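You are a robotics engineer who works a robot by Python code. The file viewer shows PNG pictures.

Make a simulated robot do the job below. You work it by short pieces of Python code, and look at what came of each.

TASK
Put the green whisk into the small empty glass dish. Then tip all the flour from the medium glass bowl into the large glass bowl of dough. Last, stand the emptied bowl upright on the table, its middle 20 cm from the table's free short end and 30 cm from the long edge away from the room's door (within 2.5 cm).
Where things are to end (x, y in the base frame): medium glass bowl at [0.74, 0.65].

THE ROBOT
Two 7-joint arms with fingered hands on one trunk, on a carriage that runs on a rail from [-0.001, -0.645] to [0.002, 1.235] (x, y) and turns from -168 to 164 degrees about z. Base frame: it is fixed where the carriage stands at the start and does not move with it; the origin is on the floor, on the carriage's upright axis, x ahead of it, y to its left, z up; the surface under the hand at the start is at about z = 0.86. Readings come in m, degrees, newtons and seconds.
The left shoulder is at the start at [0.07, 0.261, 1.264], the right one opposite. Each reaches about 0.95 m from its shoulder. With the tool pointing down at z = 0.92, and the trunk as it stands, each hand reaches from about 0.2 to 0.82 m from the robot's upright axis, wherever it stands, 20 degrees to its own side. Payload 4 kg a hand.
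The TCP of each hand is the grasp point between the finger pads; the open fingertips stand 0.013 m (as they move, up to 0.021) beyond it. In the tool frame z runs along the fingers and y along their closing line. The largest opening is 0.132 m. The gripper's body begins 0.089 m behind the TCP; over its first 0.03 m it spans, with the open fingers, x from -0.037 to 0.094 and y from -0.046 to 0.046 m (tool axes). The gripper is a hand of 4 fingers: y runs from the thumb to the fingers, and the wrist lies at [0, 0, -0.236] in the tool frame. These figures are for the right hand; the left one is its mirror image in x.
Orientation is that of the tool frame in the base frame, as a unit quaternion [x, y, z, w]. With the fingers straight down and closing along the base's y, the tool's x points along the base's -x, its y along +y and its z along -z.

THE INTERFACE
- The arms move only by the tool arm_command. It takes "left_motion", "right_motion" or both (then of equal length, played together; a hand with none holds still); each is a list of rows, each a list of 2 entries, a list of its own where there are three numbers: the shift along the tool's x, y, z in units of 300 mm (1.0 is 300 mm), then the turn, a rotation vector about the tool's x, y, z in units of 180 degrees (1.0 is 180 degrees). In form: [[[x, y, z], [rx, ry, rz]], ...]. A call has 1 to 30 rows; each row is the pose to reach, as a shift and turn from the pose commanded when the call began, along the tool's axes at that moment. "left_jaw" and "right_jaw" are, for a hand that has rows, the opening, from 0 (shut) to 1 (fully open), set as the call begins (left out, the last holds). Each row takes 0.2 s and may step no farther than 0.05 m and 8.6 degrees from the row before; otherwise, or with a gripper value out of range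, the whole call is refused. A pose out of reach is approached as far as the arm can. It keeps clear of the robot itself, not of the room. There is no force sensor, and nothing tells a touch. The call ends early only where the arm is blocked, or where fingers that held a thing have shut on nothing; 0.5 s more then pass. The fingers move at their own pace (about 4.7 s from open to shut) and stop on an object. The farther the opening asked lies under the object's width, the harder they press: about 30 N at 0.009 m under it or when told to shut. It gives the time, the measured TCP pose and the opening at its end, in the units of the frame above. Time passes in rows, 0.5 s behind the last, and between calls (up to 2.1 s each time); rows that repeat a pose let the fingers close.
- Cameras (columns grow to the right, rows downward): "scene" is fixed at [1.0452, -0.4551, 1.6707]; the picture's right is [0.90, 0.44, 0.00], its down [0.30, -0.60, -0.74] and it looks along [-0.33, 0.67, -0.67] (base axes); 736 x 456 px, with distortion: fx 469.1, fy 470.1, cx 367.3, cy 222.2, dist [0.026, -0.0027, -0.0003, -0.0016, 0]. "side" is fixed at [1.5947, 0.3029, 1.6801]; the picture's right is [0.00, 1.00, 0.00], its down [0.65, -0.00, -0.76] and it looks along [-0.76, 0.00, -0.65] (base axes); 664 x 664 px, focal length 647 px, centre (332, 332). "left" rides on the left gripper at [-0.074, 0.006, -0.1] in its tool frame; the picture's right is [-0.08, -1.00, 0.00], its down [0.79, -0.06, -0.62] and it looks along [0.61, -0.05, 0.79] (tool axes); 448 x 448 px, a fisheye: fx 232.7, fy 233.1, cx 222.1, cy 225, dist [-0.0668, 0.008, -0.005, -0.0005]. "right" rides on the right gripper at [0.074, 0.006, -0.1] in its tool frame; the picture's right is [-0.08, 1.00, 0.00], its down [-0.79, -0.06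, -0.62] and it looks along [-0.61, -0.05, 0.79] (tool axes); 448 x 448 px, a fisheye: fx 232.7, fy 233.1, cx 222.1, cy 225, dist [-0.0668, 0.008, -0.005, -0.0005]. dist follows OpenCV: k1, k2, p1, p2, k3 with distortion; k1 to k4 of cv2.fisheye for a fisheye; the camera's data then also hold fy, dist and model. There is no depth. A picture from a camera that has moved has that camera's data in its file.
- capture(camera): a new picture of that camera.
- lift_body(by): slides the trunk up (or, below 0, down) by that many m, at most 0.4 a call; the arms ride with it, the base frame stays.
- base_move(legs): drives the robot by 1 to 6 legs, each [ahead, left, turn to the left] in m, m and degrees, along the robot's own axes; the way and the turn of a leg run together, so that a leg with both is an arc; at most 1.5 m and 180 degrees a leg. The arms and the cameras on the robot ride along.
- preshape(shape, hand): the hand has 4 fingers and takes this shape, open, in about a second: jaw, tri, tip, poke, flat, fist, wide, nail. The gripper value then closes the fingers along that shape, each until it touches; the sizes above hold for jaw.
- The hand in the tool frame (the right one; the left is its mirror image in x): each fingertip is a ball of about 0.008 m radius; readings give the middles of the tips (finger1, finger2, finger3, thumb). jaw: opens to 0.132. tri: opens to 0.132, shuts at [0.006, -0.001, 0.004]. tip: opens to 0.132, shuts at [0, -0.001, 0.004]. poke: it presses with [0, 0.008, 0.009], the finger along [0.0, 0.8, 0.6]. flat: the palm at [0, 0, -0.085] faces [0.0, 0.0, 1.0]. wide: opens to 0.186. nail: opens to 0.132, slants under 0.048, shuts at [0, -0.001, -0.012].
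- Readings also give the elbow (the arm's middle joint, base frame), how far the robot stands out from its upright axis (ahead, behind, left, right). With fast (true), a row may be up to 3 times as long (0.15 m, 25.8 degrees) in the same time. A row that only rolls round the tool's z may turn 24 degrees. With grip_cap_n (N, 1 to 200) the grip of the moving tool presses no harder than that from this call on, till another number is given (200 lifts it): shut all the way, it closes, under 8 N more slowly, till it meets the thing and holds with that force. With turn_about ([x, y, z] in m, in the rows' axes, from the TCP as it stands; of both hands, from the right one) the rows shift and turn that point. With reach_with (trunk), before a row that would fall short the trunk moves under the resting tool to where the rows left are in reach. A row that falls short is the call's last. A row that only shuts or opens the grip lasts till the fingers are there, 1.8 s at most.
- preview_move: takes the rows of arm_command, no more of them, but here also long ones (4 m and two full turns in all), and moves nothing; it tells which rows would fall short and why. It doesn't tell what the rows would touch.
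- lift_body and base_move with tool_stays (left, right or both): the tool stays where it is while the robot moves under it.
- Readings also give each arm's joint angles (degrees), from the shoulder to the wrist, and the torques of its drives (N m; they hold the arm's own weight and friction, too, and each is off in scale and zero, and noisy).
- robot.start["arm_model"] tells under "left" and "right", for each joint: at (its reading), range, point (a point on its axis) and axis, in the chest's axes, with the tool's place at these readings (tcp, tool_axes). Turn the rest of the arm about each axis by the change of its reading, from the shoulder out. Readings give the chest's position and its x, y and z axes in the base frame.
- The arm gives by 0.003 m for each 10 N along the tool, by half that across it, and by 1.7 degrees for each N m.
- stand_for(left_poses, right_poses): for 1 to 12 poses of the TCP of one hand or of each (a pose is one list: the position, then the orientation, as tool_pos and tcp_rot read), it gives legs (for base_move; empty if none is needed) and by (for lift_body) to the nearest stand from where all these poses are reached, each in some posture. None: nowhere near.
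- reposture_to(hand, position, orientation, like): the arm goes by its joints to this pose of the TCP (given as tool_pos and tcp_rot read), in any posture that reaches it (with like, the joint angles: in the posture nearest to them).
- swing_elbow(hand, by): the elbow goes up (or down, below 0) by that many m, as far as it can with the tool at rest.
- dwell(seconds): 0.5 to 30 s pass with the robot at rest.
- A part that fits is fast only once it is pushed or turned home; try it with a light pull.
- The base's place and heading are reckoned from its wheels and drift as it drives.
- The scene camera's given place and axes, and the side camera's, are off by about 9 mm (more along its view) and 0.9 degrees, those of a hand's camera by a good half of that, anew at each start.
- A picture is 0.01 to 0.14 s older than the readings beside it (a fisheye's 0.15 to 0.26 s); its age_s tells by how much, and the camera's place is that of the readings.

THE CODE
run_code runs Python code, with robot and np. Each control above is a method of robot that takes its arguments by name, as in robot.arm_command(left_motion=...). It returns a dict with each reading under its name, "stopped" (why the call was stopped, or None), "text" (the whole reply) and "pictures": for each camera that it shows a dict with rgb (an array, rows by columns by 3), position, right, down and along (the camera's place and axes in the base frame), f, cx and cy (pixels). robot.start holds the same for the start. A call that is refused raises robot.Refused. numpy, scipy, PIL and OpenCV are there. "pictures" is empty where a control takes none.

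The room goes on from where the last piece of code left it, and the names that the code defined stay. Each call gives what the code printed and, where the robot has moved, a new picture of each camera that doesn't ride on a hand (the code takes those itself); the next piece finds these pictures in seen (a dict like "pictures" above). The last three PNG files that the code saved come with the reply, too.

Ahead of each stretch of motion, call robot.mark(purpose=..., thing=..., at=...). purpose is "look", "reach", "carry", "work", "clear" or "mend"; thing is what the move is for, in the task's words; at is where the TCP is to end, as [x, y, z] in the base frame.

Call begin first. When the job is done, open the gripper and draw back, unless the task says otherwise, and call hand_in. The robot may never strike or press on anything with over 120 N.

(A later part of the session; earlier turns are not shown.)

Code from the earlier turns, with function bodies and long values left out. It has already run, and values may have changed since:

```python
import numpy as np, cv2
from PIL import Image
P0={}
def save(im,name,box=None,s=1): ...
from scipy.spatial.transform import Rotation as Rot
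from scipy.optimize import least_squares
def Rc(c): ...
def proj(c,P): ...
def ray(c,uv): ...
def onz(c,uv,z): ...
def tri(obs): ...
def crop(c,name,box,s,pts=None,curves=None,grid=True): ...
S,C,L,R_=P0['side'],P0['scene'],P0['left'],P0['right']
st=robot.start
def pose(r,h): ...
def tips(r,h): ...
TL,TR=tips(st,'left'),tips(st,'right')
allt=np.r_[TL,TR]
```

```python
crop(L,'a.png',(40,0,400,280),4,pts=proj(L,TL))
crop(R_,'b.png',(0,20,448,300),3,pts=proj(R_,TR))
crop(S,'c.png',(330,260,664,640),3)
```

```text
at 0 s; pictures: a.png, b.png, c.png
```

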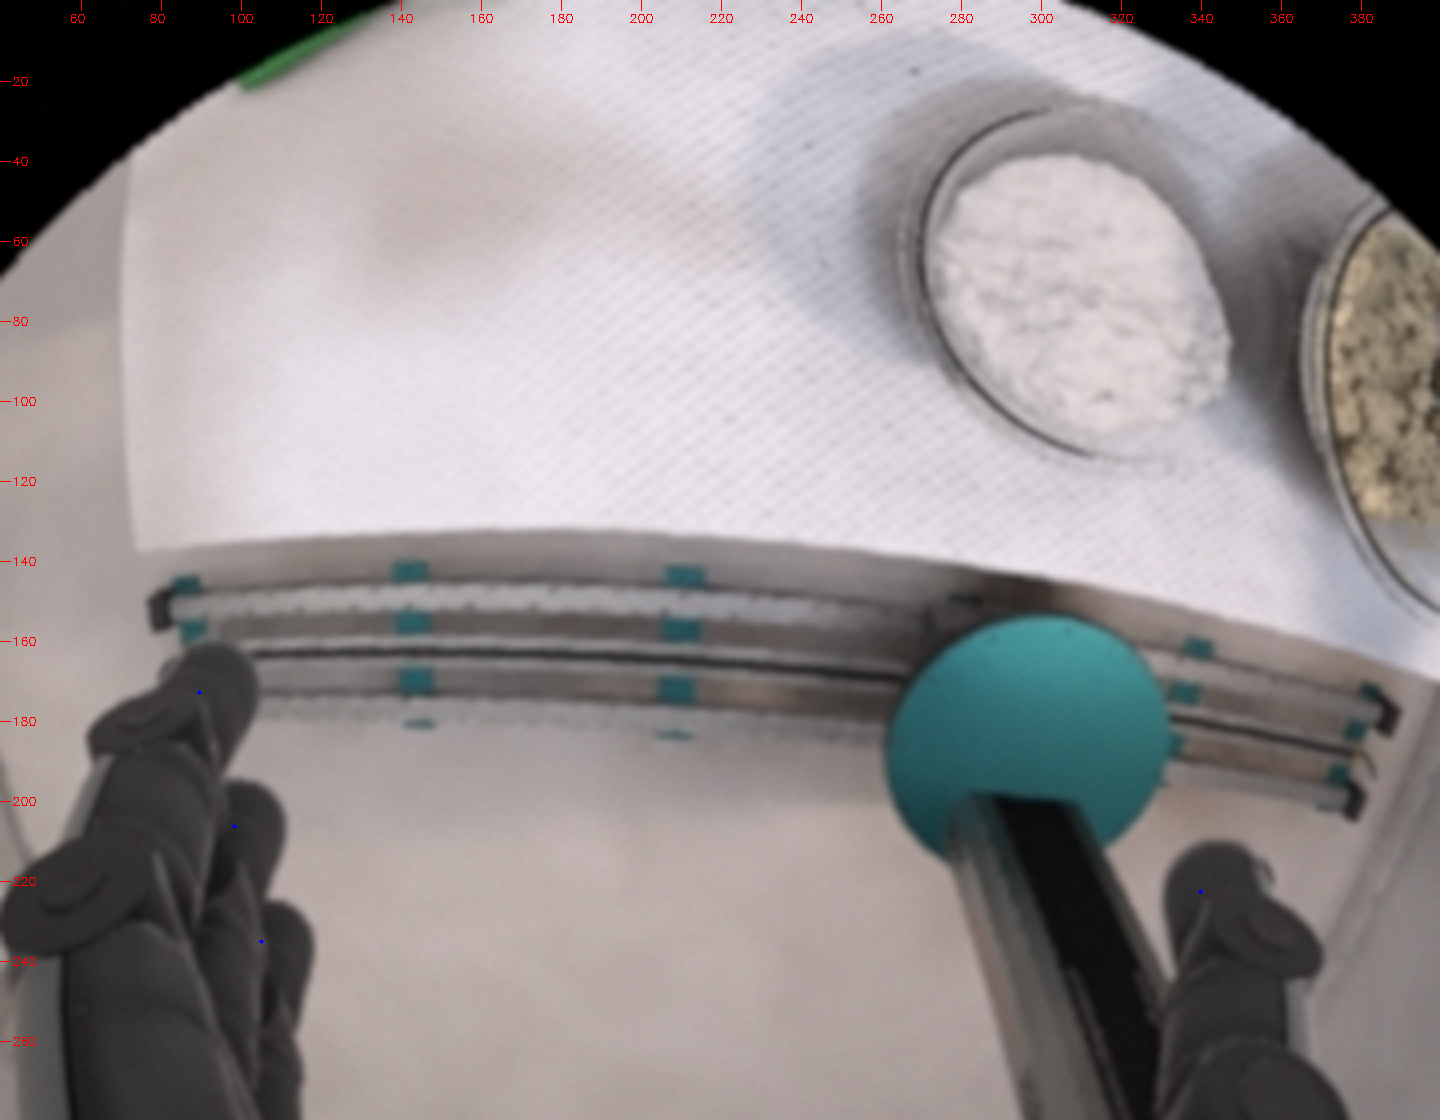

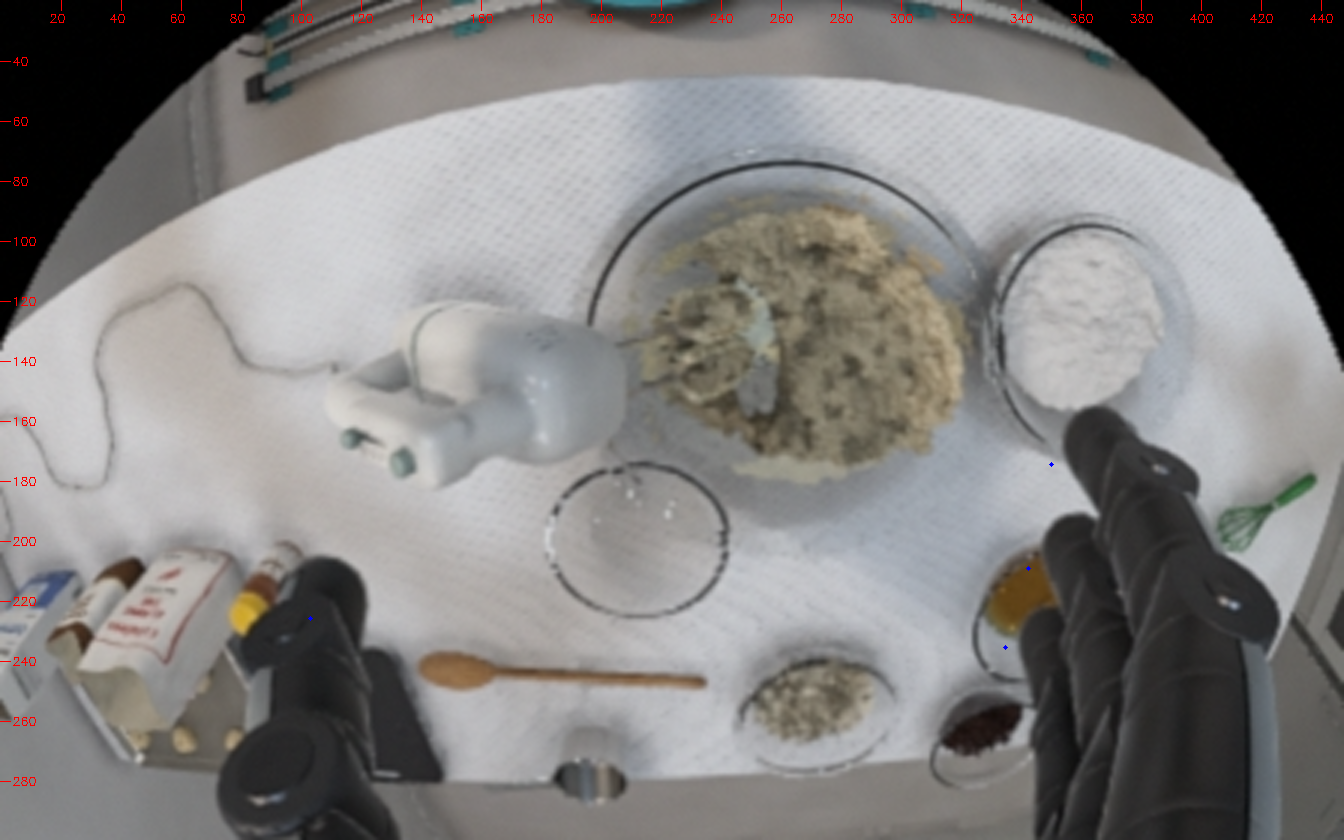

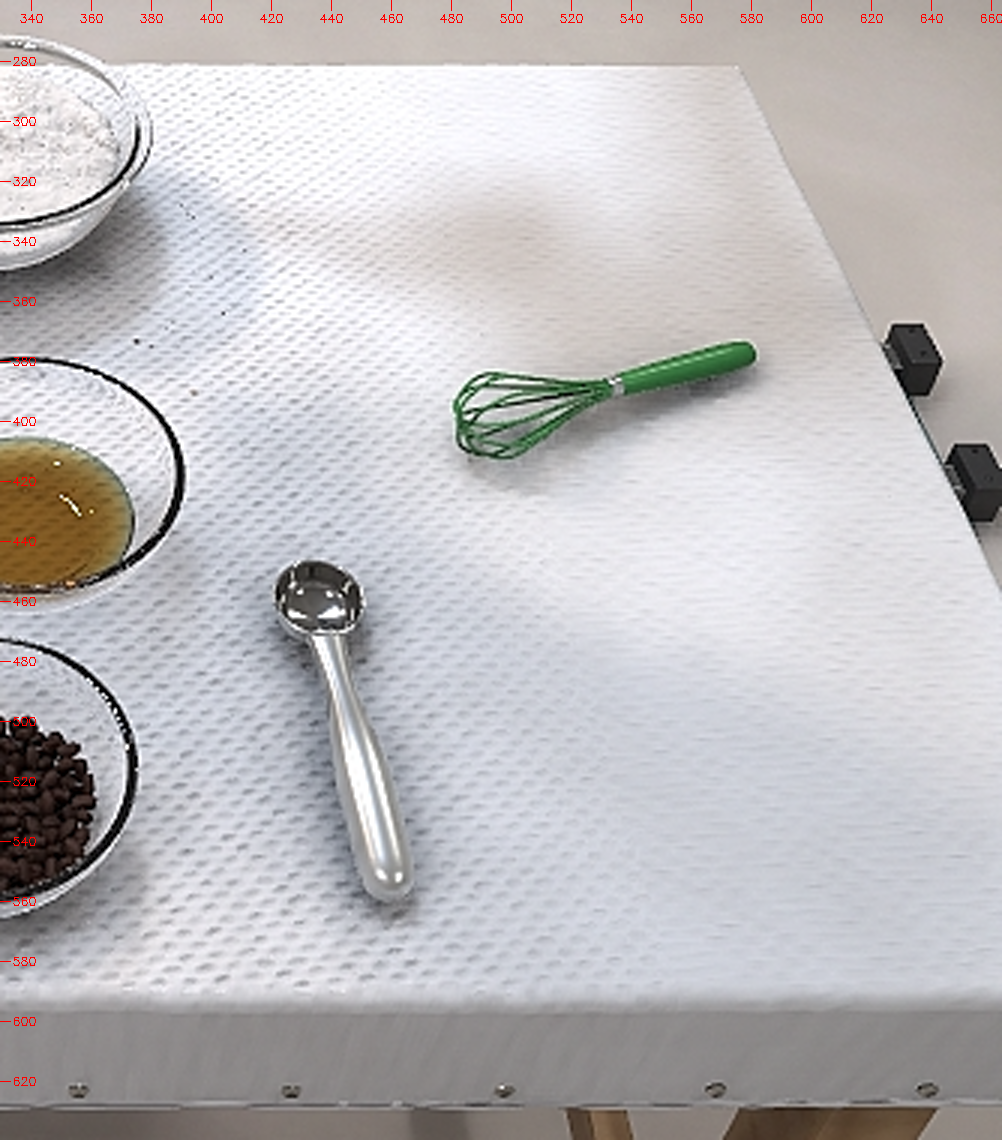

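```python
def uc(pts,box,s): return (np.array(pts,float)+0.5)/s-0.5+np.array(box[:2])
def corr(c,x):
    d=dict(c);M=Rc(c);d['position']=c['position']+x[3:6]@M
    M2=Rot.from_rotvec(x[:3]).as_matrix()@M
    d['right'],d['down'],d['along']=M2;return d
IM={'S':('side',S),'C':('scene',C),'L':('left',L),'R':('right',R_)}
known=[('S',TL[0],(467.8,121.8),.7),('S',TL[3],(378.8,115.8),.7),('S',TR[2],(179.5,126.2),.7),('S',TR[3],(90,120.3),.7),
('C',TL[0],(360.6,50.2),.7),('C',TL[1],(352.1,48.7),.7),('C',TL[2],(343.8,47.1),.7),('C',TL[3],(321.5,71.2),.8),('C',TR[0],(249,136),.8),('C',TR[1],(260.5,139.2),.8),('C',TR[2],(272,142.5),.8),('C',TR[3],(199.5,187),1),
('L',TL[0],(92.5,172.5),2),('L',TL[1],(100.5,205.5),2),('L',TL[2],(108.5,234.5),2),('L',TL[3],(342.8,222.3),2),
('R',TR[0],(366,167.5),2),('R',TR[1],(358,201.5),2),('R',TR[2],(349.5,231.5),2),('R',TR[3],(109.5,217.5),2)]
pts={'butt':[('S',(581,377.3)),('C',(457.8,161)),('R',(437.5,178.5))],
'ferr':[('S',(534.7,388.3)),('C',(460.8,177.5)),('R',(424,188))],
'wtip':[('S',(483,401)),('C',(464.3,197.5)),('R',(407.5,198.5))],
'Tcorner':[('S',(575.5,281.7)),('C',(379,129.8)),('L',(74,137.5))],
'spoon':[('S',(121,489.5)),('C',(457.5,408)),('R',(235,247))],
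'Tspeck':[('S',(375,373.3)),('C',(408,233.7)),('L',(268.3,17.3))],
'Tspeck2':[('S',(404,364)),('L',(241.7,36))]}
bS,bC,bR,bL=((60,240),4),((225,180),5),((170,55),5),((240,10),6)
circ={'dish':[('C',uc([(427,955),(805,940),(625,783),(610,1121),(480,833),(750,825),(745,1072),(480,1075)],*bC)),
 ('S',uc([(57,565),(392,512),(185,649),(100,633),(320,610),(350,445),(85,498)],*bS)),
 ('R',uc([(63,720),(362,715),(220,597),(215,852),(320,635),(110,815),(320,812),(110,635)],*bR))],
'flour':[('S',uc([(850,262),(1284,255),(1065,125),(1065,392),(925,160),(1220,167),(1230,343),(900,341)],*bS)),
 ('C',uc([(430,205),(853,200),(640,68),(500,105),(790,112),(800,290)],*bC)),
 ('R',uc([(965,180),(1140,370),(1100,250),(850,238)],*bR)),
 ('L',uc([(148,310),(250,535),(420,640)],*bL))],
'big':[('S',uc([(600,60),(856,225),(228,275),(500,437),(420,90),(780,348),(300,390)],*bS)),
 ('C',uc([(65,520),(130,385),(420,272),(762,510),(690,675),(400,795)],*bC)),
 ('R',uc([(400,73),(135,290)],*bR)),('L',uc([(860,232),(767,470),(900,840)],*bL))]}
c0={'dish':[.82,-.07,.92,.07],'flour':[.65,.3,.94,.1],'big':[.68,.07,.97,.14]}
edge=[('S',(0,280.5)),('S',(280,281)),('S',(500,281.6)),('L',(120,134)),('L',(180,132)),('L',(260,138.3)),('L',(360,158.5)),('R',(240,45.3)),('R',(100,72.5)),('R',(400,76)),('R',(20,118)),('C',(333.5,180)),('C',(280,237))]
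cams=['side','scene','left','right']
def solve(verbose=True):
    names=list(pts);cn=list(circ)
    x0=np.r_[np.zeros(24),0.86,0.44,0]
    for n in names: x0=np.r_[x0,tri([(IM[i][1],uv) for i,uv in pts[n]])[0]]
    for n in cn: x0=np.r_[x0,c0[n]]
    def res(x,show=False):
        X={c:x[6*i:6*i+6] for i,c in enumerate(cams)}
        I={k:corr(v[1],X[v[0]]) for k,v in IM.items()}
        zt,xe,sl=x[24:27];r=[]
        for c in cams:
            f=1 if c in('side','scene') else .6
            r+=list(X[c][:3]/(f*np.radians(.7)))+list(X[c][3:]/(f*np.array([.006,.006,.01])))
        r.append((zt-.86)/.006)
        for i,P,uv,s in known:
            e=(proj(I[i],P)[0]-uv);r+=list(e/s)
            if show: print('known',i,np.round(e,1))
        o=27
        for n in names:
            P=x[o:o+3];o+=3
            es=[]
            for i,uv in pts[n]: e=proj(I[i],P)[0]-uv;r+=list(e/.8);es.append((i,np.round(e,1).tolist()))
            if n[0]=='T': r.append((P[2]-zt)/.001)
            if show: print(n,np.round(P,4),es)
        for n in cn:
            q=x[o:o+4];o+=4;es=[]
            for i,uv in circ[n]:
                W=onz(I[i],uv,q[2]);e=np.hypot(*(W[:,:2]-q[:2]).T)-q[3];r+=list(e/.002);es.append((i,np.round(e*1000,1).tolist()))
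            if show: print(n,np.round(q,4),es)
        es=[]
        for i,uv in edge:
            W=onz(I[i],uv,zt)[0];e=W[0]-xe-sl*W[1];r.append(e/.003);es.append(round(e*1000,1))
        if show: print('table',zt,xe,sl,es)
        return np.array(r)
    s=least_squares(res,x0,loss='soft_l1',x_scale=0.01)
    if verbose: res(s.x,True)
    X={c:s.x[6*i:6*i+6] for i,c in enumerate(cams)}
    for c in cams: print(c,np.round(np.degrees(X[c][:3]),2),np.round(X[c][3:]*1000,1))
    return X
X=solve()
```

```text
known S [ 0.  -0.2]
known S [0.3 0.1]
known S [0.3 0.6]
known S [-0.7 -0.4]
known C [ 0.  -0.3]
known C [-0.  0.]
known C [0. 0.]
known C [-0.3 -0.2]
known C [0.2 0.2]
known C [0.1 0.2]
known C [-0.4  0.2]
known C [ 0.  -0.3]
known L [ 0.2 -0.7]
known L [ 0.6 -0.1]
known L [-0.8 -0.1]
known L [-0.1  0.1]
known R [ 0.4 -0.7]
known R [-0.1  0.9]
known R [ 0.1 -1.6]
known R [-0.4  1.2]
butt [0.7536 0.7711 0.8646] [('S', [-0.0, -0.0]), ('C', [0.1, 0.3]), ('R', [0.4, -0.0])]
ferr [0.7924 0.6748 0.8752] [('S', [-0.1, -0.1]), ('C', [0.2, 0.3]), ('R', [0.4, -0.1])]
wtip [0.8315 0.5752 0.8841] [('S', [0.2, -0.2]), ('C', [0.0, 0.1]), ('R', [-0.6, 0.0])]
Tcorner [0.4454 0.8536 0.8567] [('S', [-0.0, 0.2]), ('C', [0.3, 0.2]), ('L', [0.0, 0.4])]
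spoon [ 0.9985 -0.0057  0.8634] [('S', [-0.3, 0.1]), ('C', [0.1, -0.3]), ('R', [0.0, -0.4])]
Tspeck [0.7377 0.3975 0.8572] [('S', [0.3, 0.7]), ('C', [-0.1, 0.3]), ('L', [0.0, 0.7])]
Tspeck2 [0.7059 0.4519 0.8561] [('S', [-0.8, -1.3]), ('L', [-0.7, -10.3])]
dish [ 0.7983 -0.051   0.9185  0.0693] [('C', [-1.3, -0.1, -0.7, -0.5, 0.7, 0.9, -0.0, -0.7]), ('S', [-0.3, -0.2, -0.2, 1.1, -0.5, -0.6, -0.1]), ('R', [1.0, -0.0, 1.2, 0.5, 1.4, 0.8, -1.7, -0.7])]
flour [0.6251 0.307  0.9371 0.1023] [('S', [0.2, 0.6, 1.5, 0.9, -0.7, -0.7, -1.1, -0.8]), ('C', [0.1, 1.2, 0.1, 0.2, -3.4, -0.0]), ('R', [0.5, 0.1, 2.4, 0.2]), ('L', [1.5, -2.0, -2.6])]
big [0.6457 0.0679 0.963  0.142 ] [('S', [1.5, -0.3, 0.5, 0.1, -0.4, -0.6, 0.6]), ('C', [-0.9, 4.1, -1.6, -0.8, 0.9, 0.0]), ('R', [0.2, -3.5]), ('L', [0.0, 1.4, -0.5])]
table 0.8565799528245523 0.44406800651184064 -0.000438863004678507 [np.float64(0.2), np.float64(0.2), np.float64(1.0), np.float64(-0.9), np.float64(0.2), np.float64(-1.7), np.float64(-4.1), np.float64(0.0), np.float64(-2.4), np.float64(1.2), np.float64(2.8), np.float64(2.3), np.float64(0.1)]
side [-0.16 -0.31  0.22] [ 4.9 -0.2 -6.5]
scene [-1.25 -0.27 -0.44] [-8.  -0.5 -7.6]
left [0.04 0.2  0.14] [-1.8  0.   0.2]
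right [0.22 0.55 0.19] [-6.6  3.5  6.5]
at 0 s; pictures: none, as the robot has not moved
```

```python
del pts['Tspeck2']
X=solve(False)
def fix(name,c): return corr(c,X[name])
Sc,Cc,Lc,Rcc=fix('side',S),fix('scene',C),fix('left',L),fix('right',R_)
ZT=0.857
def circle(x,y,z,r,n=90):
    t=np.linspace(0,2*np.pi,n,endpoint=False);return np.c_[x+r*np.cos(t),y+r*np.sin(t),np.full(n,z)]
def avg(cam,n=8):
    ps=[robot.capture(camera=cam)['pictures'][cam] for _ in range(n)]
    d=dict(ps[-1]);d['rgb']=np.mean([p['rgb'].astype(float) for p in ps],0).round().astype(np.uint8);return fix(cam,d)
Sa=avg('side')
crop(Sa,'a.png',(62,335,172,425),11,curves=[circle(.7983,-.051,.9185,.0693,50),circle(.7983,-.051,ZT,.04,40),circle(.7983,-.051,ZT+.02,.055,40)])
crop(Sa,'b.png',(265,262,390,360),10,curves=[circle(.6251,.307,.937,.1023,60),circle(.6251,.307,ZT,.045,40),circle(.6251,.307,ZT+.025,.072,40),circle(.6251,.307,ZT+.05,.086,40)])
print('knob1',tri([(Sc,(69.5,232)),(Cc,(225.5,308)),(Rcc,(133.7,173.5))]))
print('knob2',tri([(Sc,(52,245)),(Cc,(209,339)),(Rcc,(116.5,165.7))]))
print('shaft',tri([(Sc,(138,281)),(Rcc,(206,134))]),tri([(Sc,(129.5,290.5)),(Rcc,(208,148))]))
print('flour spot',tri([(Sc,(323.5,286)),(Lc,(316,98.3)),(Rcc,(363.7,107)),(Cc,(329,216.5))]))
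print('dough spot',tri([(Cc,(339.5,294.5)),(Rcc,(283,141))]))
crop(Cc,'c.png',(170,230,400,440),5)
```

```text
side [-0.19 -0.29  0.22] [ 5.3  0.4 -6.6]
scene [-1.26 -0.26 -0.45] [-7.8 -0.3 -7.6]
left [0.13 0.17 0.08] [-1.9 -0.2  0.3]
right [0.22 0.54 0.21] [-6.7  3.5  6.5]
knob1 (array([ 0.63173886, -0.13622148,  1.093638  ]), [array([0.1, 0.1]), array([-0.7,  0.1]), array([0.5, 0.4])])
knob2 (array([ 0.62604698, -0.17745199,  1.06301373]), [array([-0.4,  0.3]), array([-0.5, -0.5]), array([0.4, 0.1])])
shaft (array([ 0.61931222, -0.04134172,  0.98143799]), [array([ 0.4, -0. ]), array([-0.4,  0.2])]) (array([ 0.64781159, -0.04548196,  0.98056667]), [array([3.2, 0. ]), array([-3. ,  1.1])])
flour spot (array([0.56283198, 0.29955404, 0.92706989]), [array([-0.9,  1.1]), array([0.3, 0.6]), array([ 1., -0.]), array([ 0.3, -0.1])])
dough spot (array([0.67847381, 0.12570924, 0.86924888]), [array([-1.9,  1.4]), array([1.9, 1.3])])
at 0 s; pictures: a.png, b.png, c.png
```

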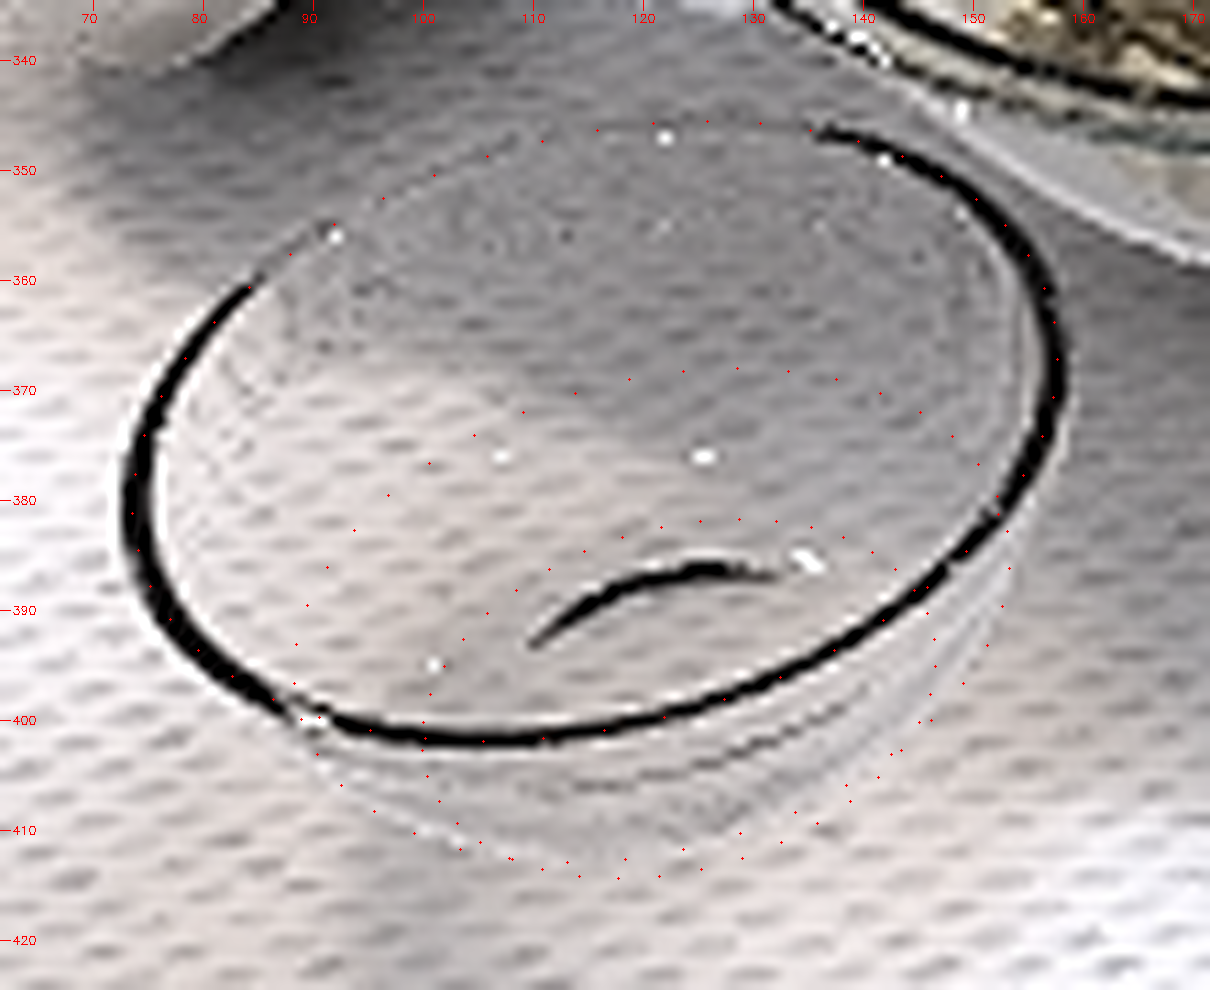

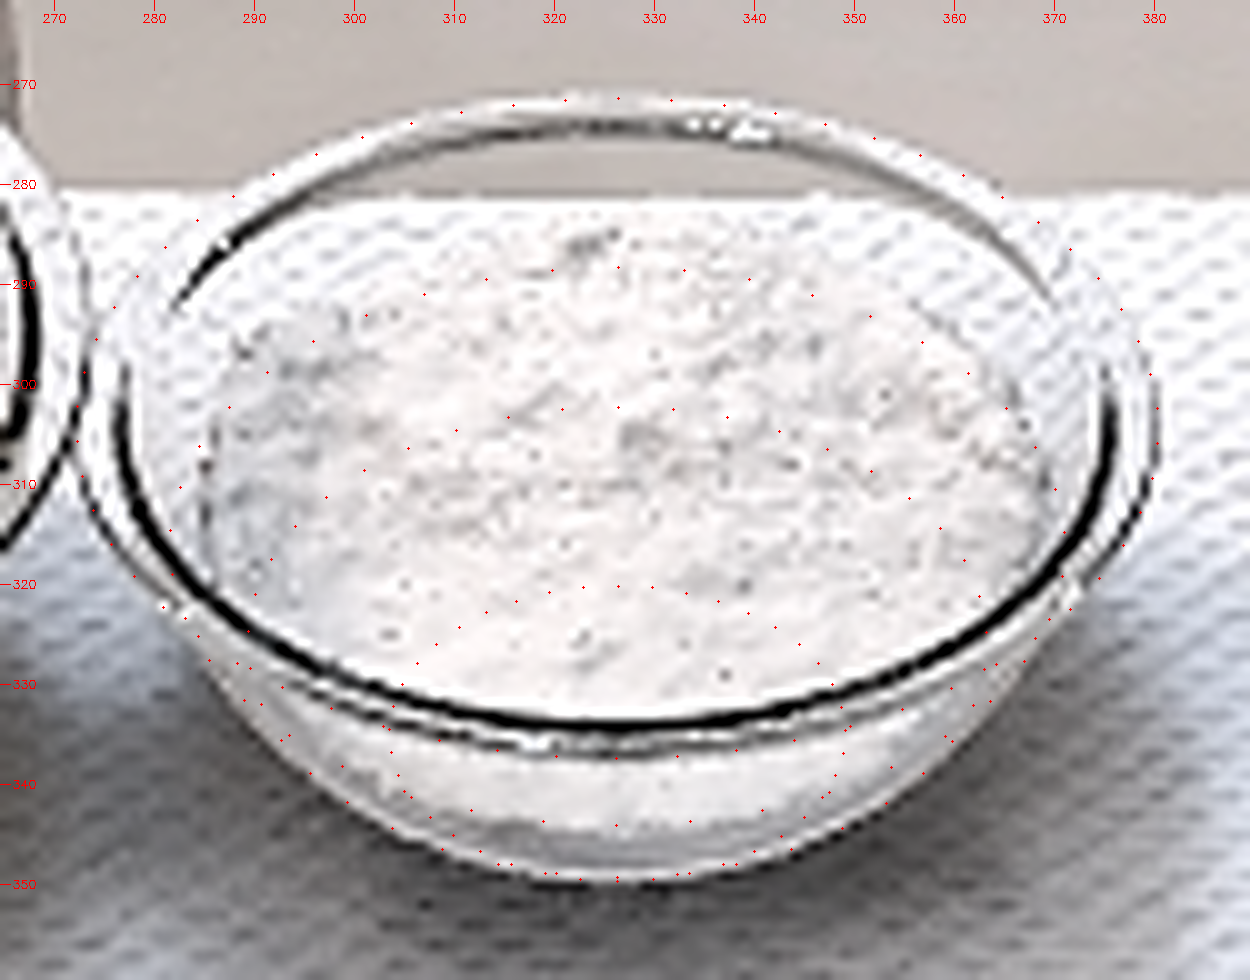

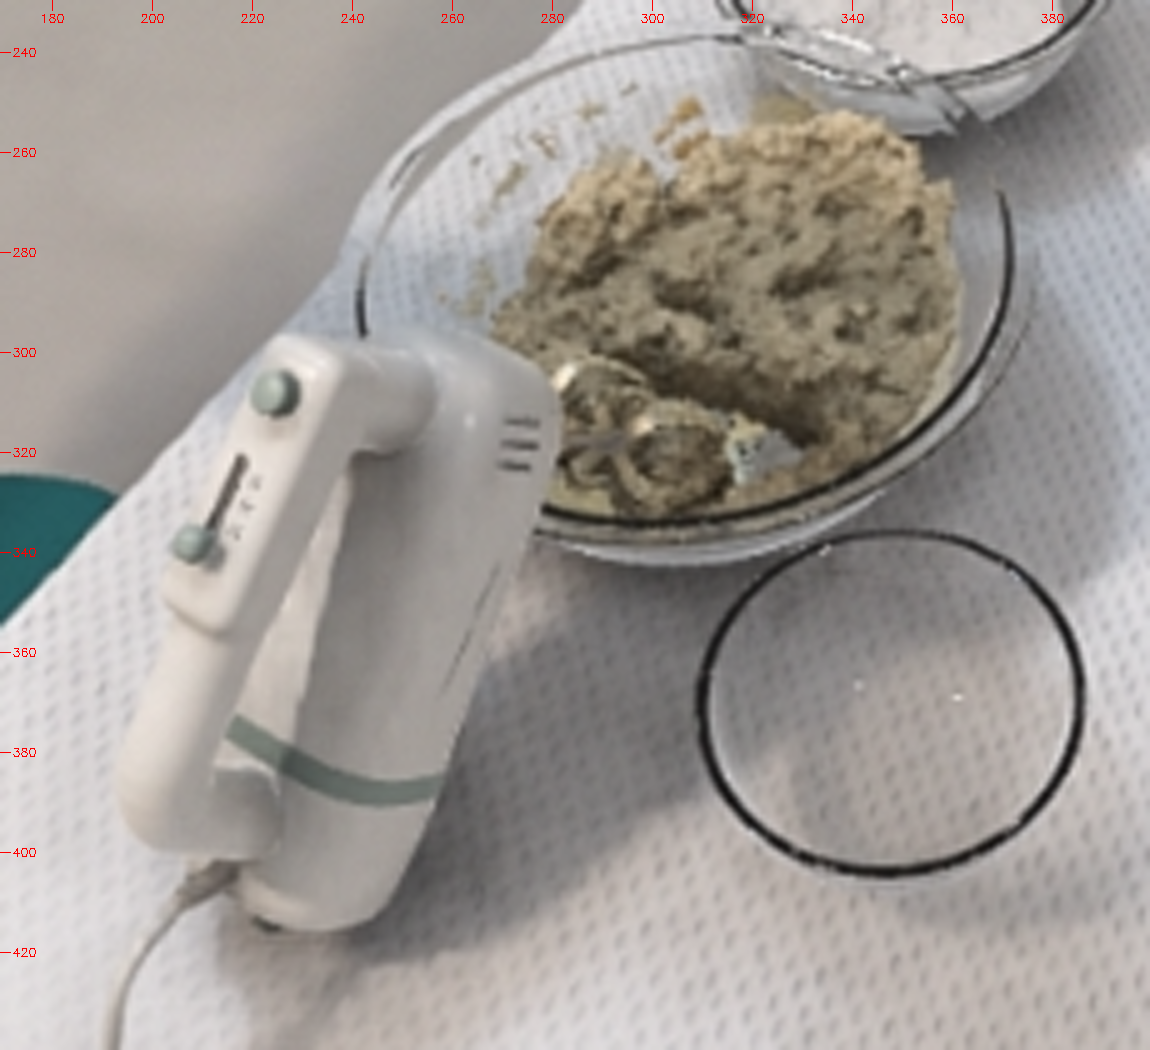

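```python
from scipy.spatial.transform import Slerp
AM=robot.start['arm_model']
def fk(h,q,base=(0,0,0,1.2626)):
    m=AM[h];Rm=np.eye(3);t=np.zeros(3);P=[]
    for i in range(7):
        a=np.array(m['axis'][i]);a/=np.linalg.norm(a);p=np.array(m['point'][i])
        P.append(Rm@p+t)
        Ri=Rot.from_rotvec(a*np.radians(q[i]-m['at'][i])).as_matrix()
        t=t+Rm@(p-Ri@p);Rm=Rm@Ri
    B=Rot.from_euler('z',base[2],degrees=True).as_matrix();o=np.array([base[0],base[1],base[3]])
    return B@(Rm@np.array(m['tcp'])+t)+o,Rot.from_matrix(B@Rm@np.array(m['tool_axes']).T),np.array(P)@B.T+o
def ik(h,p,R,q0,base,w=0.002):
    lo,hi=np.array(AM[h]['range']).T;q0=np.clip(q0,lo+1.1,hi-1.1)
    def f(q):
        a,b,_=fk(h,q,base);return np.r_[(a-p)*10,(b*R.inv()).as_rotvec()*2,w*np.radians(q-q0)]
    s=least_squares(f,q0,bounds=(lo+1,hi-1),max_nfev=60);return s.x,np.linalg.norm(s.fun[:3])/10,np.degrees(np.linalg.norm(s.fun[3:6])/2)
for e in [2,10,20,30,45,60,90,120,144]:
    q=np.array(AM['left']['at']);q[3]=e;P=fk('left',q)[2];print(e,round(np.linalg.norm(P[5]-P[1]),3))
def frame(x=None,y=None,z=None):
    z=np.array(z,float);z/=np.linalg.norm(z)
    if x is not None:
        x=np.array(x,float);x=x-z*(x@z);x/=np.linalg.norm(x);y=np.cross(z,x)
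    else:
        y=np.array(y,float);y=y-z*(y@z);y/=np.linalg.norm(y);x=np.cross(y,z)
    return Rot.from_matrix(np.c_[x,y,z])
butt=np.array([0.7536,0.7711,0.8648]);wtip=np.array([0.8315,0.5752,0.884]);wa=(wtip-butt)/np.linalg.norm(wtip-butt)
gp=butt+wa*0.088;Rg=frame(x=-wa,z=[0,0,-1]);print(gp,wa,np.linalg.norm(wtip-butt))
ah=np.r_[wa[:2],0];ah/=np.linalg.norm(ah)
DISH=np.array([.7983,-.051,ZT])
pA=DISH+ah*.033+[0,0,.056];RA=Rg*Rot.from_rotvec([0,np.radians(-25),0]);print(RA.as_matrix())
hB=np.array([.6,.8,0]);pB=DISH+hB*.06+[0,0,.07];RB=frame(x=hB,z=[0,0,-1])*Rot.from_rotvec([0,np.radians(25),0])
PQ=lambda p,R:list(map(float,np.r_[p,R.as_quat()]))
for ps in ([PQ(gp,Rg)],[PQ(gp,Rg),PQ(pA,RA)],[PQ(gp,Rg),PQ(pA,RA),PQ(pB,RB)]):
    print(robot.stand_for(left_poses=ps)['text'])
for base in [(0,.2,-45,1.2626),(0,.25,-50,1.2626),(0,.25,-40,1.2626),(0,.3,-55,1.2626)]:
    q=np.array(AM['left']['at']);print(base)
    for p,R in [(gp,Rg),((gp+pA)/2+[0,0,.15],Rg),(pA,RA),(pB,RB)]:
        q,e1,e2=ik('left',p,R,q,base);print('  ',np.round(q),round(e1,3),round(e2,1))
```

```text
2 0.706
10 0.704
20 0.697
30 0.685
45 0.656
60 0.617
90 0.508
120 0.365
144 0.234
[0.78598277 0.68966503 0.87278138] [ 0.36798599 -0.92539737  0.09069744] 0.2116928435257082
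[[-3.34888812e-01  9.29227183e-01  1.56161218e-01]
 [ 8.42165832e-01  3.69508921e-01 -3.92708377e-01]
 [-4.22618262e-01  2.77555756e-17 -9.06307787e-01]]
legs: [[0.0008, 0.4483, 0.0], [0.0, 0.0, -60.0]]
by: 0.0
legs: [[0.0004, 0.2233, 0.0], [0.0, 0.0, -60.0]]
by: -0.1
legs: [[0.0004, 0.2233, 0.0], [0.0, 0.0, -60.0]]
by: -0.1
(0, 0.2, -45, 1.2626)
   [ 130.  105. -140.   41.  -90.   74. -171.] 0.006 3.1
   [ 129.   78. -137.   73.  -80.   84. -122.] 0.0 0.0
   [  91.   39. -126.   50.  -53.   41. -116.] 0.0 0.0
   [  90.   18. -142.   21.  -65.   76. -170.] 0.0 0.0
(0, 0.25, -50, 1.2626)
   [ 103.  106. -130.   46.  -73.   68. -171.] 0.0 0.0
   [ 119.   83. -121.   75.  -86.   89. -117.] 0.0 0.0
   [  88.   41. -119.   47.  -59.   43. -112.] 0.0 0.0
   [  85.   20. -115.   13.  -90.   82. -171.] 0.001 0.4
(0, 0.25, -40, 1.2626)
   [ -20.   87.  -10.   45.  -70.   67. -167.] 0.0 0.0
   [ -52.  123.   27.   69.  -59.   71. -123.] 0.0 0.0
   [ -65.  146.   18.   89.   24.    1. -171.] 0.109 13.5
   [ -65.  146.   31.   72.  -72.   44. -153.] 0.11 26.7
(0, 0.3, -55, 1.2626)
   [  64.  107. -118.   56.  -47.   54. -171.] 0.0 0.0
   [  96.   87.  -94.   76.  -90.   92. -113.] 0.0 0.0
   [  79.   43.  -97.   42.  -76.   50. -109.] 0.0 0.0
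   [  81.   22.  -80.   10. -123.   85. -171.] 0.005 1.7
at 0 s; pictures: scene, side
```

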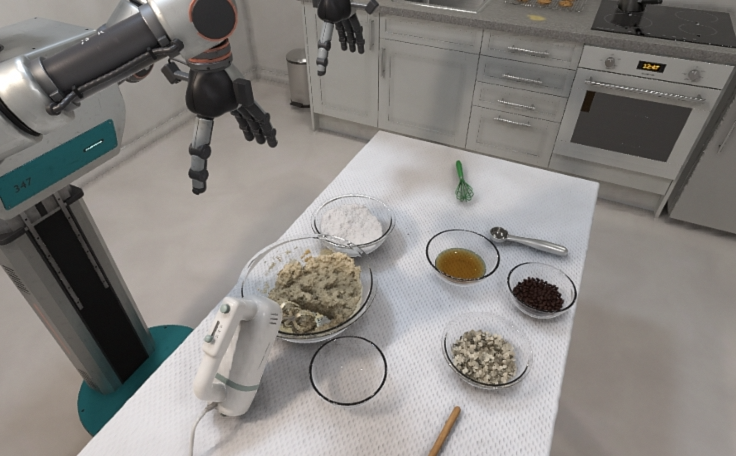

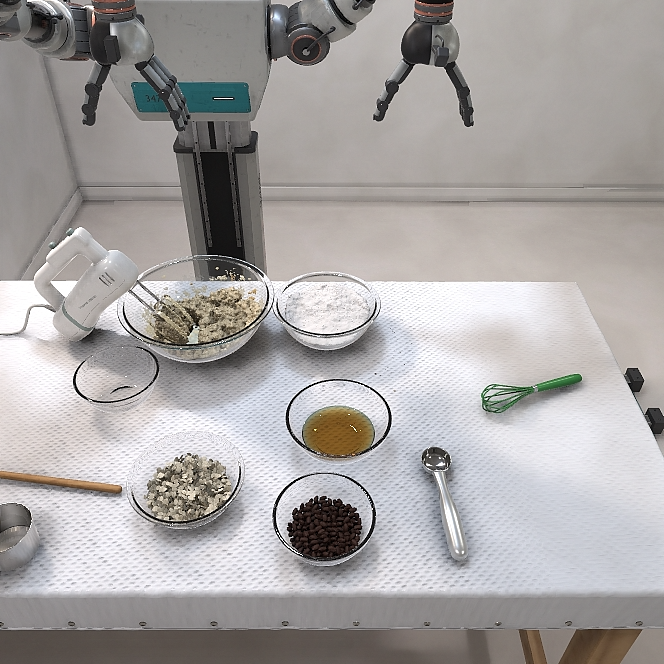

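```python
def onplane(c,uv,p0,n):
    d=ray(c,uv);return c['position']+d*(((p0-c['position'])@n)/(d@n))[:,None]
p,R=pose(st,'left');n=R.apply([1,0,0])
print(np.round(R.inv().apply(onplane(Sc,[(392,88),(382.5,106)],p-n*.009,n)-p),4),np.round(R.inv().apply(onplane(Sc,[(378.8,115.8)],p,n)-p),4))
print(np.round(R.inv().apply(onplane(Sc,[(464,92.5),(468.5,111)],p-n*.032,n)-p),4),np.round(R.inv().apply(onplane(Sc,[(467.8,121.8)],p-n*.023,n)-p),4))
crop(Sa,'a.png',(350,0,500,135),8)
crop(Cc,'b.png',(140,0,310,200),6)
for base in [(0,.5,-30,1.2626),(0,.45,-40,1.2626),(0,.4,-40,1.2626),(0,.35,-45,1.2626),(0,.3,-45,1.2626)]:
    q=np.array(AM['left']['at']);p0,R0,_=fk('left',q,base);print(base,np.round(p0,3))
    for Rt in (Rg,Rg*Rot.from_rotvec([0,0,np.pi])):
        q=np.array(AM['left']['at']);sl=Slerp([0,1],Rot.concatenate([R0,Rt]))
        for t in np.linspace(0,1,10): q,e1,e2=ik('left',p0+(gp-p0)*t,sl(t),q,base)
        print('  ',np.round(q),round(e1,3),round(e2,1))
```

```text
[[-0.009  -0.057  -0.0468]
 [-0.009  -0.071  -0.0165]] [[ 0.     -0.0756  0.004 ]]
[[-0.032   0.0588 -0.0483]
 [-0.032   0.0706 -0.0177]] [[-0.023   0.0741  0.0044]]
(0, 0.5, -30, 1.2626) [0.676 0.654 1.254]
   [ -65.  146.  -14.   74.   -1.   34. -165.] 0.008 1.7
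   [-65. 145. -14.  74.  -1.  34.  15.] 0.008 1.8
(0, 0.45, -40, 1.2626) [0.693 0.484 1.254]
   [ -56.  108.    8.   68.  -54.   51. -143.] 0.0 0.0
   [-53. 117. -10.  71. -35.  42.  28.] 0.0 0.0
(0, 0.4, -40, 1.2626) [0.693 0.434 1.254]
   [ -53.  102.    8.   64.  -59.   55. -147.] 0.0 0.0
   [-49. 111. -12.  67. -38.  45.  24.] 0.0 0.0
(0, 0.35, -45, 1.2626) [0.693 0.324 1.254]
   [  12.   97.  -58.   62.  -58.   55. -156.] 0.0 0.0
   [-10. 100. -44.  63. -47.  50.  20.] 0.0 0.0
(0, 0.3, -45, 1.2626) [0.693 0.274 1.254]
   [  19.   97.  -69.   57.  -50.   55. -165.] 0.0 0.0
   [ -2.  99. -57.  58. -41.  51.  12.] 0.0 0.0
at 0 s; pictures: a.png, b.png
```

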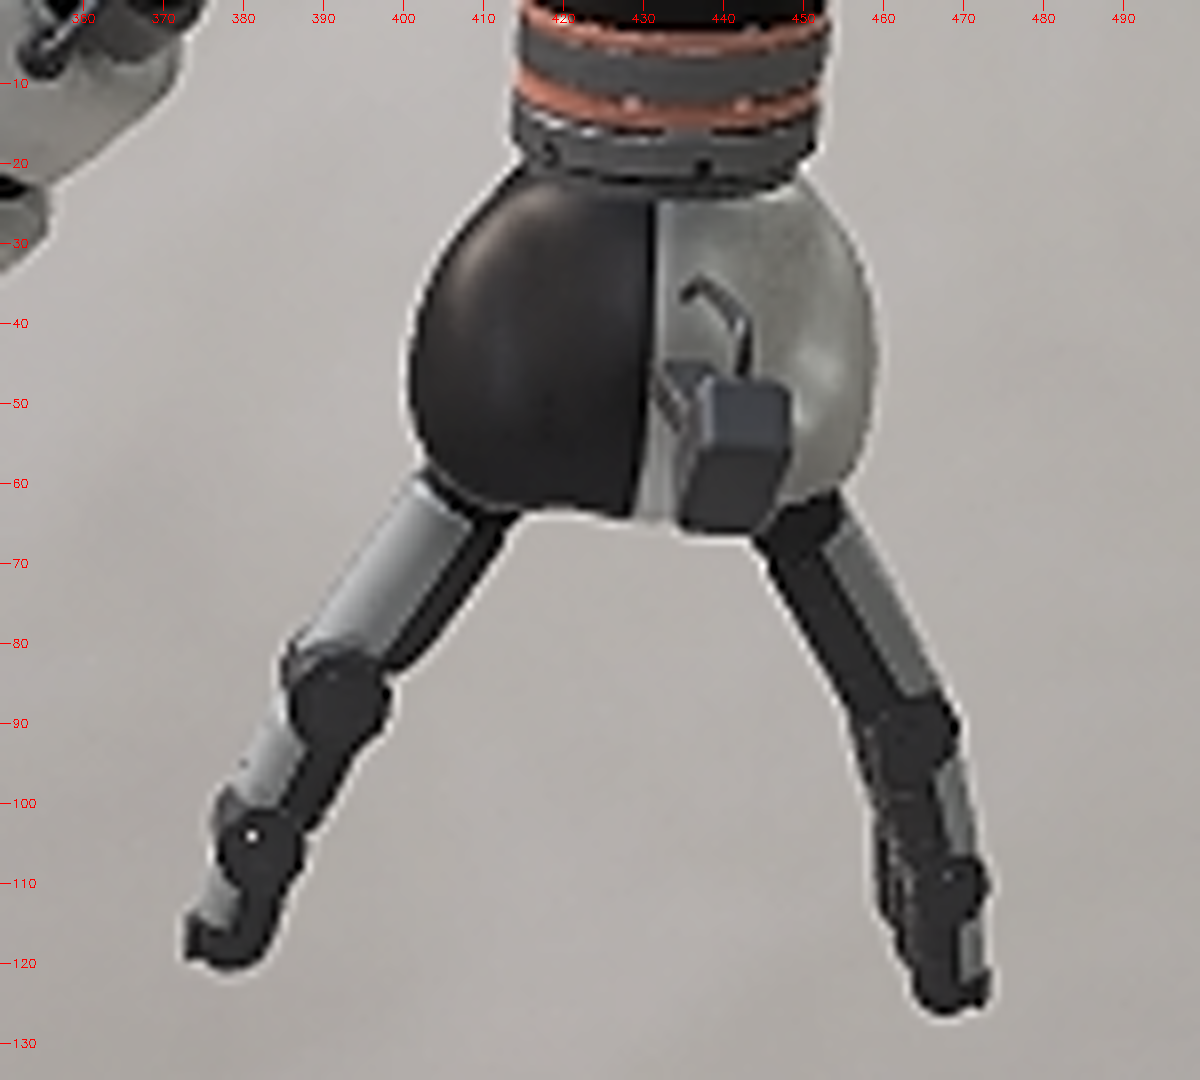

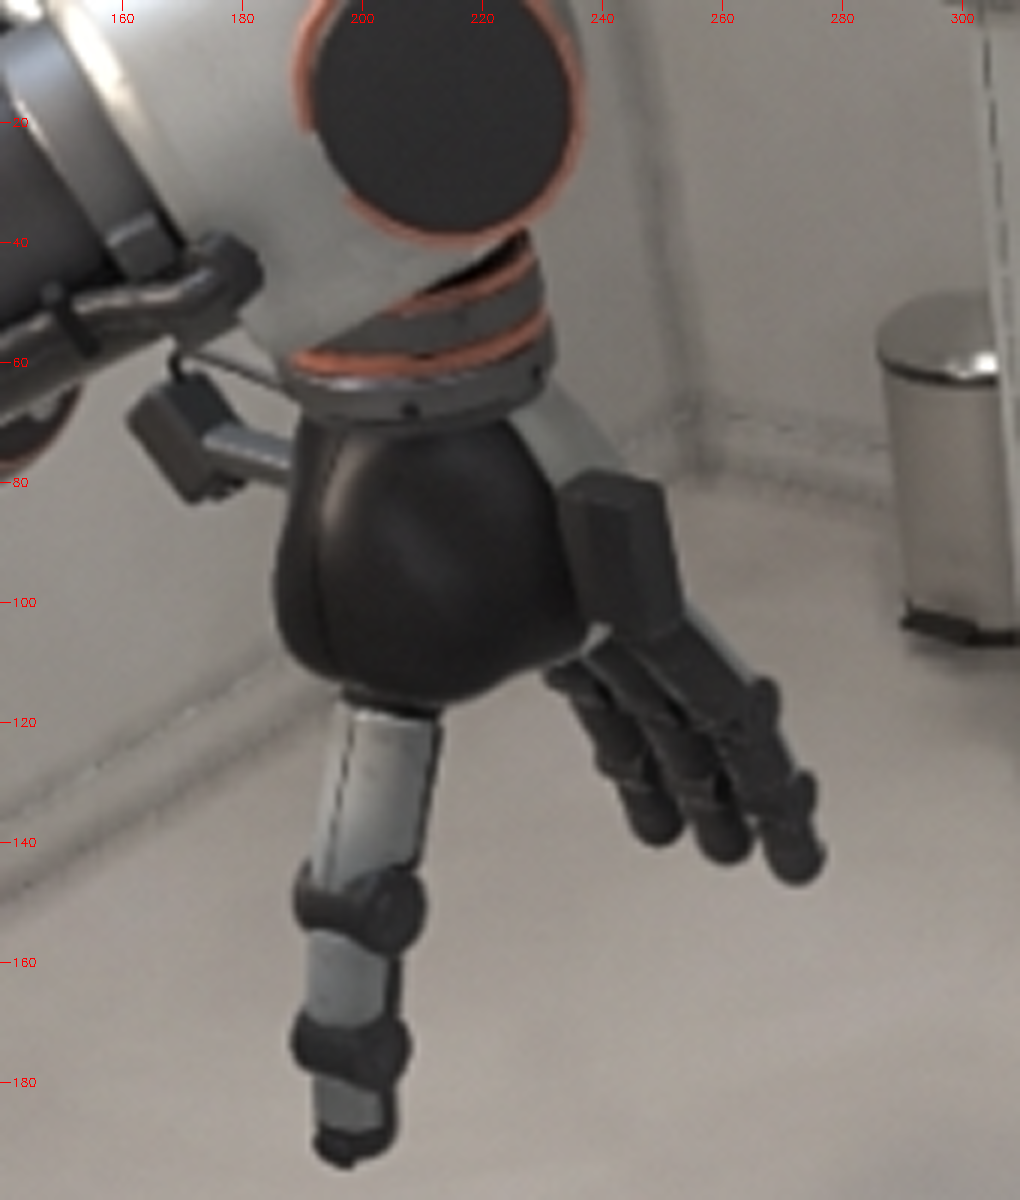

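```python
def brief(r,hs=('left',)):
    print('t',r['time_s'],'stopped',r['stopped'],'base',r['robot x, y, heading'],'chest',r['chest position'])
    for h in hs:
        print(h,r[h+'_tool_pos'],r[h+'_tcp_rot'],'w',r[h+'_grip_width'],'\n q',r[h+'_joint angles'],'\n tq',r[h+'_joint torques'],'\n tips',r[h+'_fingertips'],'elbow',r[h+'_elbow'])
robot.mark(purpose='reach',thing='green whisk',at=list(map(float,gp)))
r=robot.base_move(legs=[[0.0005,0.34,0],[0,0,-47]])
print(r['text'])
```

```text
time_s: 4.6
left_tool_pos: [0.6933, 0.2899, 1.2557]
left_tcp_rot: [0.402, 0.916, 0.0, 0.001]
left_grip_width: 0.1319
left_shape: jaw
left_fingertips: [[-0.023, 0.074, 0.0042], [0.0, 0.0736, 0.005], [0.0231, 0.0746, 0.0052], [0.0004, -0.0752, 0.0043]]
left_joint angles: [-19.2, 131.3, 14.6, 82.9, -50.4, 86.5, -85.8]
left_joint torques: [14.94, 13.1, 7.6, -5.02, 0.82, -0.12, 0.0]
left_elbow: [0.5165, 0.5742, 1.4918]
right_tool_pos: [0.3952, -0.0803, 1.2765]
right_tcp_rot: [0.401, 0.916, 0.0, 0.0]
right_grip_width: 0.1319
right_shape: jaw
right_fingertips: [[0.0229, 0.0742, 0.005], [-0.0006, 0.0737, 0.0048], [-0.0223, 0.0738, 0.0054], [-0.0008, -0.0751, 0.0034]]
right_joint angles: [111.1, 5.7, -84.0, 55.1, -76.8, 108.3, 142.6]
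right_joint torques: [22.62, 0.42, 5.58, -6.36, 0.75, 0.18, 0.17]
right_elbow: [0.0859, -0.1441, 1.402]
trunk travel left (down, up): [-0.741, 0.199]
robot x, y, heading: [0.0029, 0.3421, -47.1]
stands out: [0.963, 0.891, 0.836, 0.904]
chest position: [0.0014, 0.3449, 1.2641]
chest axes: [[0.6775, -0.7355, 0.0003], [0.7355, 0.6775, -0.0007], [0.0003, 0.0007, 1.0]]
at 5 s; pictures: scene, side
```

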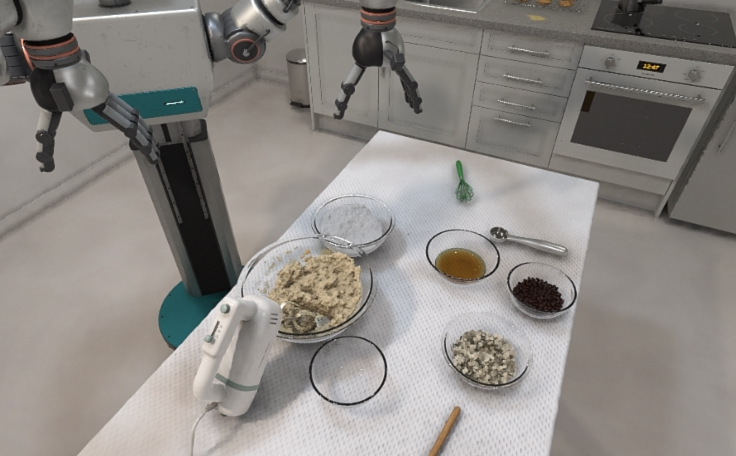

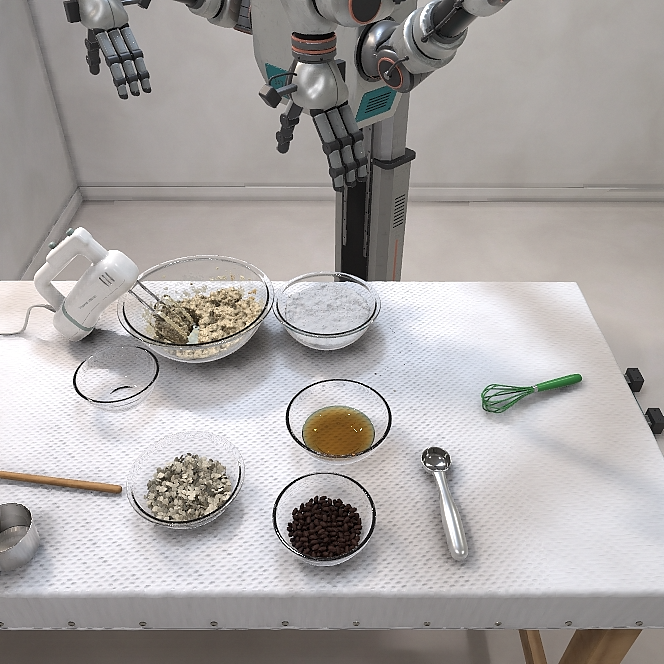

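```python
cur=r
T1=np.r_[tips(r,'left'),tips(r,'right')]
S1,C1,L1,R1=avg('side',4),avg('scene',4),avg('left',4),avg('right',4)
crop(C1,'a1.png',(320,70,440,130),8,pts=proj(C1,T1));crop(S1,'a2.png',(262,120,382,200),8,pts=proj(S1,T1))
def stack(names,out,h=False):
    ims=[np.array(Image.open(n)) for n in names];ax=0 if h else 1;m=max(i.shape[ax] for i in ims)
    ims=[np.pad(i,((0,m-i.shape[0]) if h else (0,0),(0,0) if h else (0,m-i.shape[1]),(0,0))) for i in ims]
    Image.fromarray(np.hstack(ims) if h else np.vstack(ims)).save(out)
stack(['a1.png','a2.png'],'a.png')
RIMS=[circle(.7983,-.051,.9185,.0693,50),circle(.6251,.307,.937,.1023,60),circle(.6457,.0679,.963,.142,80)]
crop(L1,'b.png',(0,0,448,300),3,curves=RIMS)
crop(R1,'c.png',(100,100,448,400),3,curves=RIMS)
def rows_from(p0,R0,poses):
    return [[list(map(float,R0.inv().apply(p-p0)/0.3)),list(map(float,(R0.inv()*R).as_rotvec()/np.pi))] for p,R in poses]
def ease(n): 
    t=np.arange(1,n+1)/n;return t*t*(3-2*t)*0.7+0.3*t
def bez(ctrl,R0,R1,n,rot_end=1.0):
    ctrl=np.array(ctrl,float);sl=Slerp([0,1],Rot.concatenate([R0,R1]));out=[]
    for t in ease(n):
        c=ctrl.copy()
        while len(c)>1: c=c[:-1]*(1-t)+c[1:]*t
        out.append((c[0],sl(min(1,max(0,t/rot_end)))))
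    return out
def steps(p0,R0,poses):
    ps=[(p0,R0)]+poses
    return round(max(np.linalg.norm(b[0]-a[0]) for a,b in zip(ps,ps[1:])),4),round(max(np.degrees((a[1].inv()*b[1]).magnitude()) for a,b in zip(ps,ps[1:])),2)
CMD={'left':pose(r,'left'),'right':pose(r,'right')}
p0,R0=CMD['left']
pre=gp+[0,0,.07]
path=bez([p0,p0+[.03,.25,-.03],pre+[0,0,.15],pre],R0,Rg,20)
print(steps(p0,R0,path))
print(robot.preview_move(left_motion=rows_from(p0,R0,path+[(gp,Rg),(gp+[0,0,.15],Rg),((gp+pA)/2+[0,0,.18],Rg),(pA+[0,0,.12],RA),(pA,RA)]))['text'])
```

```text
(np.float64(0.039), np.float64(1.41))
left hand would fall short: row 25 (row 25: joint 5 at its end (1 is at the shoulder); short by 0.059 m and 0.0 degrees; another posture of the arm reaches the last pose; with reach_with the robot looks for a place from which the rows are in reach)
left fingertips at the last pose, as now bent (base frame): [[0.887, -0.075, 0.918], [0.879, -0.056, 0.908], [0.871, -0.037, 0.898], [0.74, -0.111, 0.909]]
at 5 s; pictures: scene, side, a.png, b.png, c.png
```

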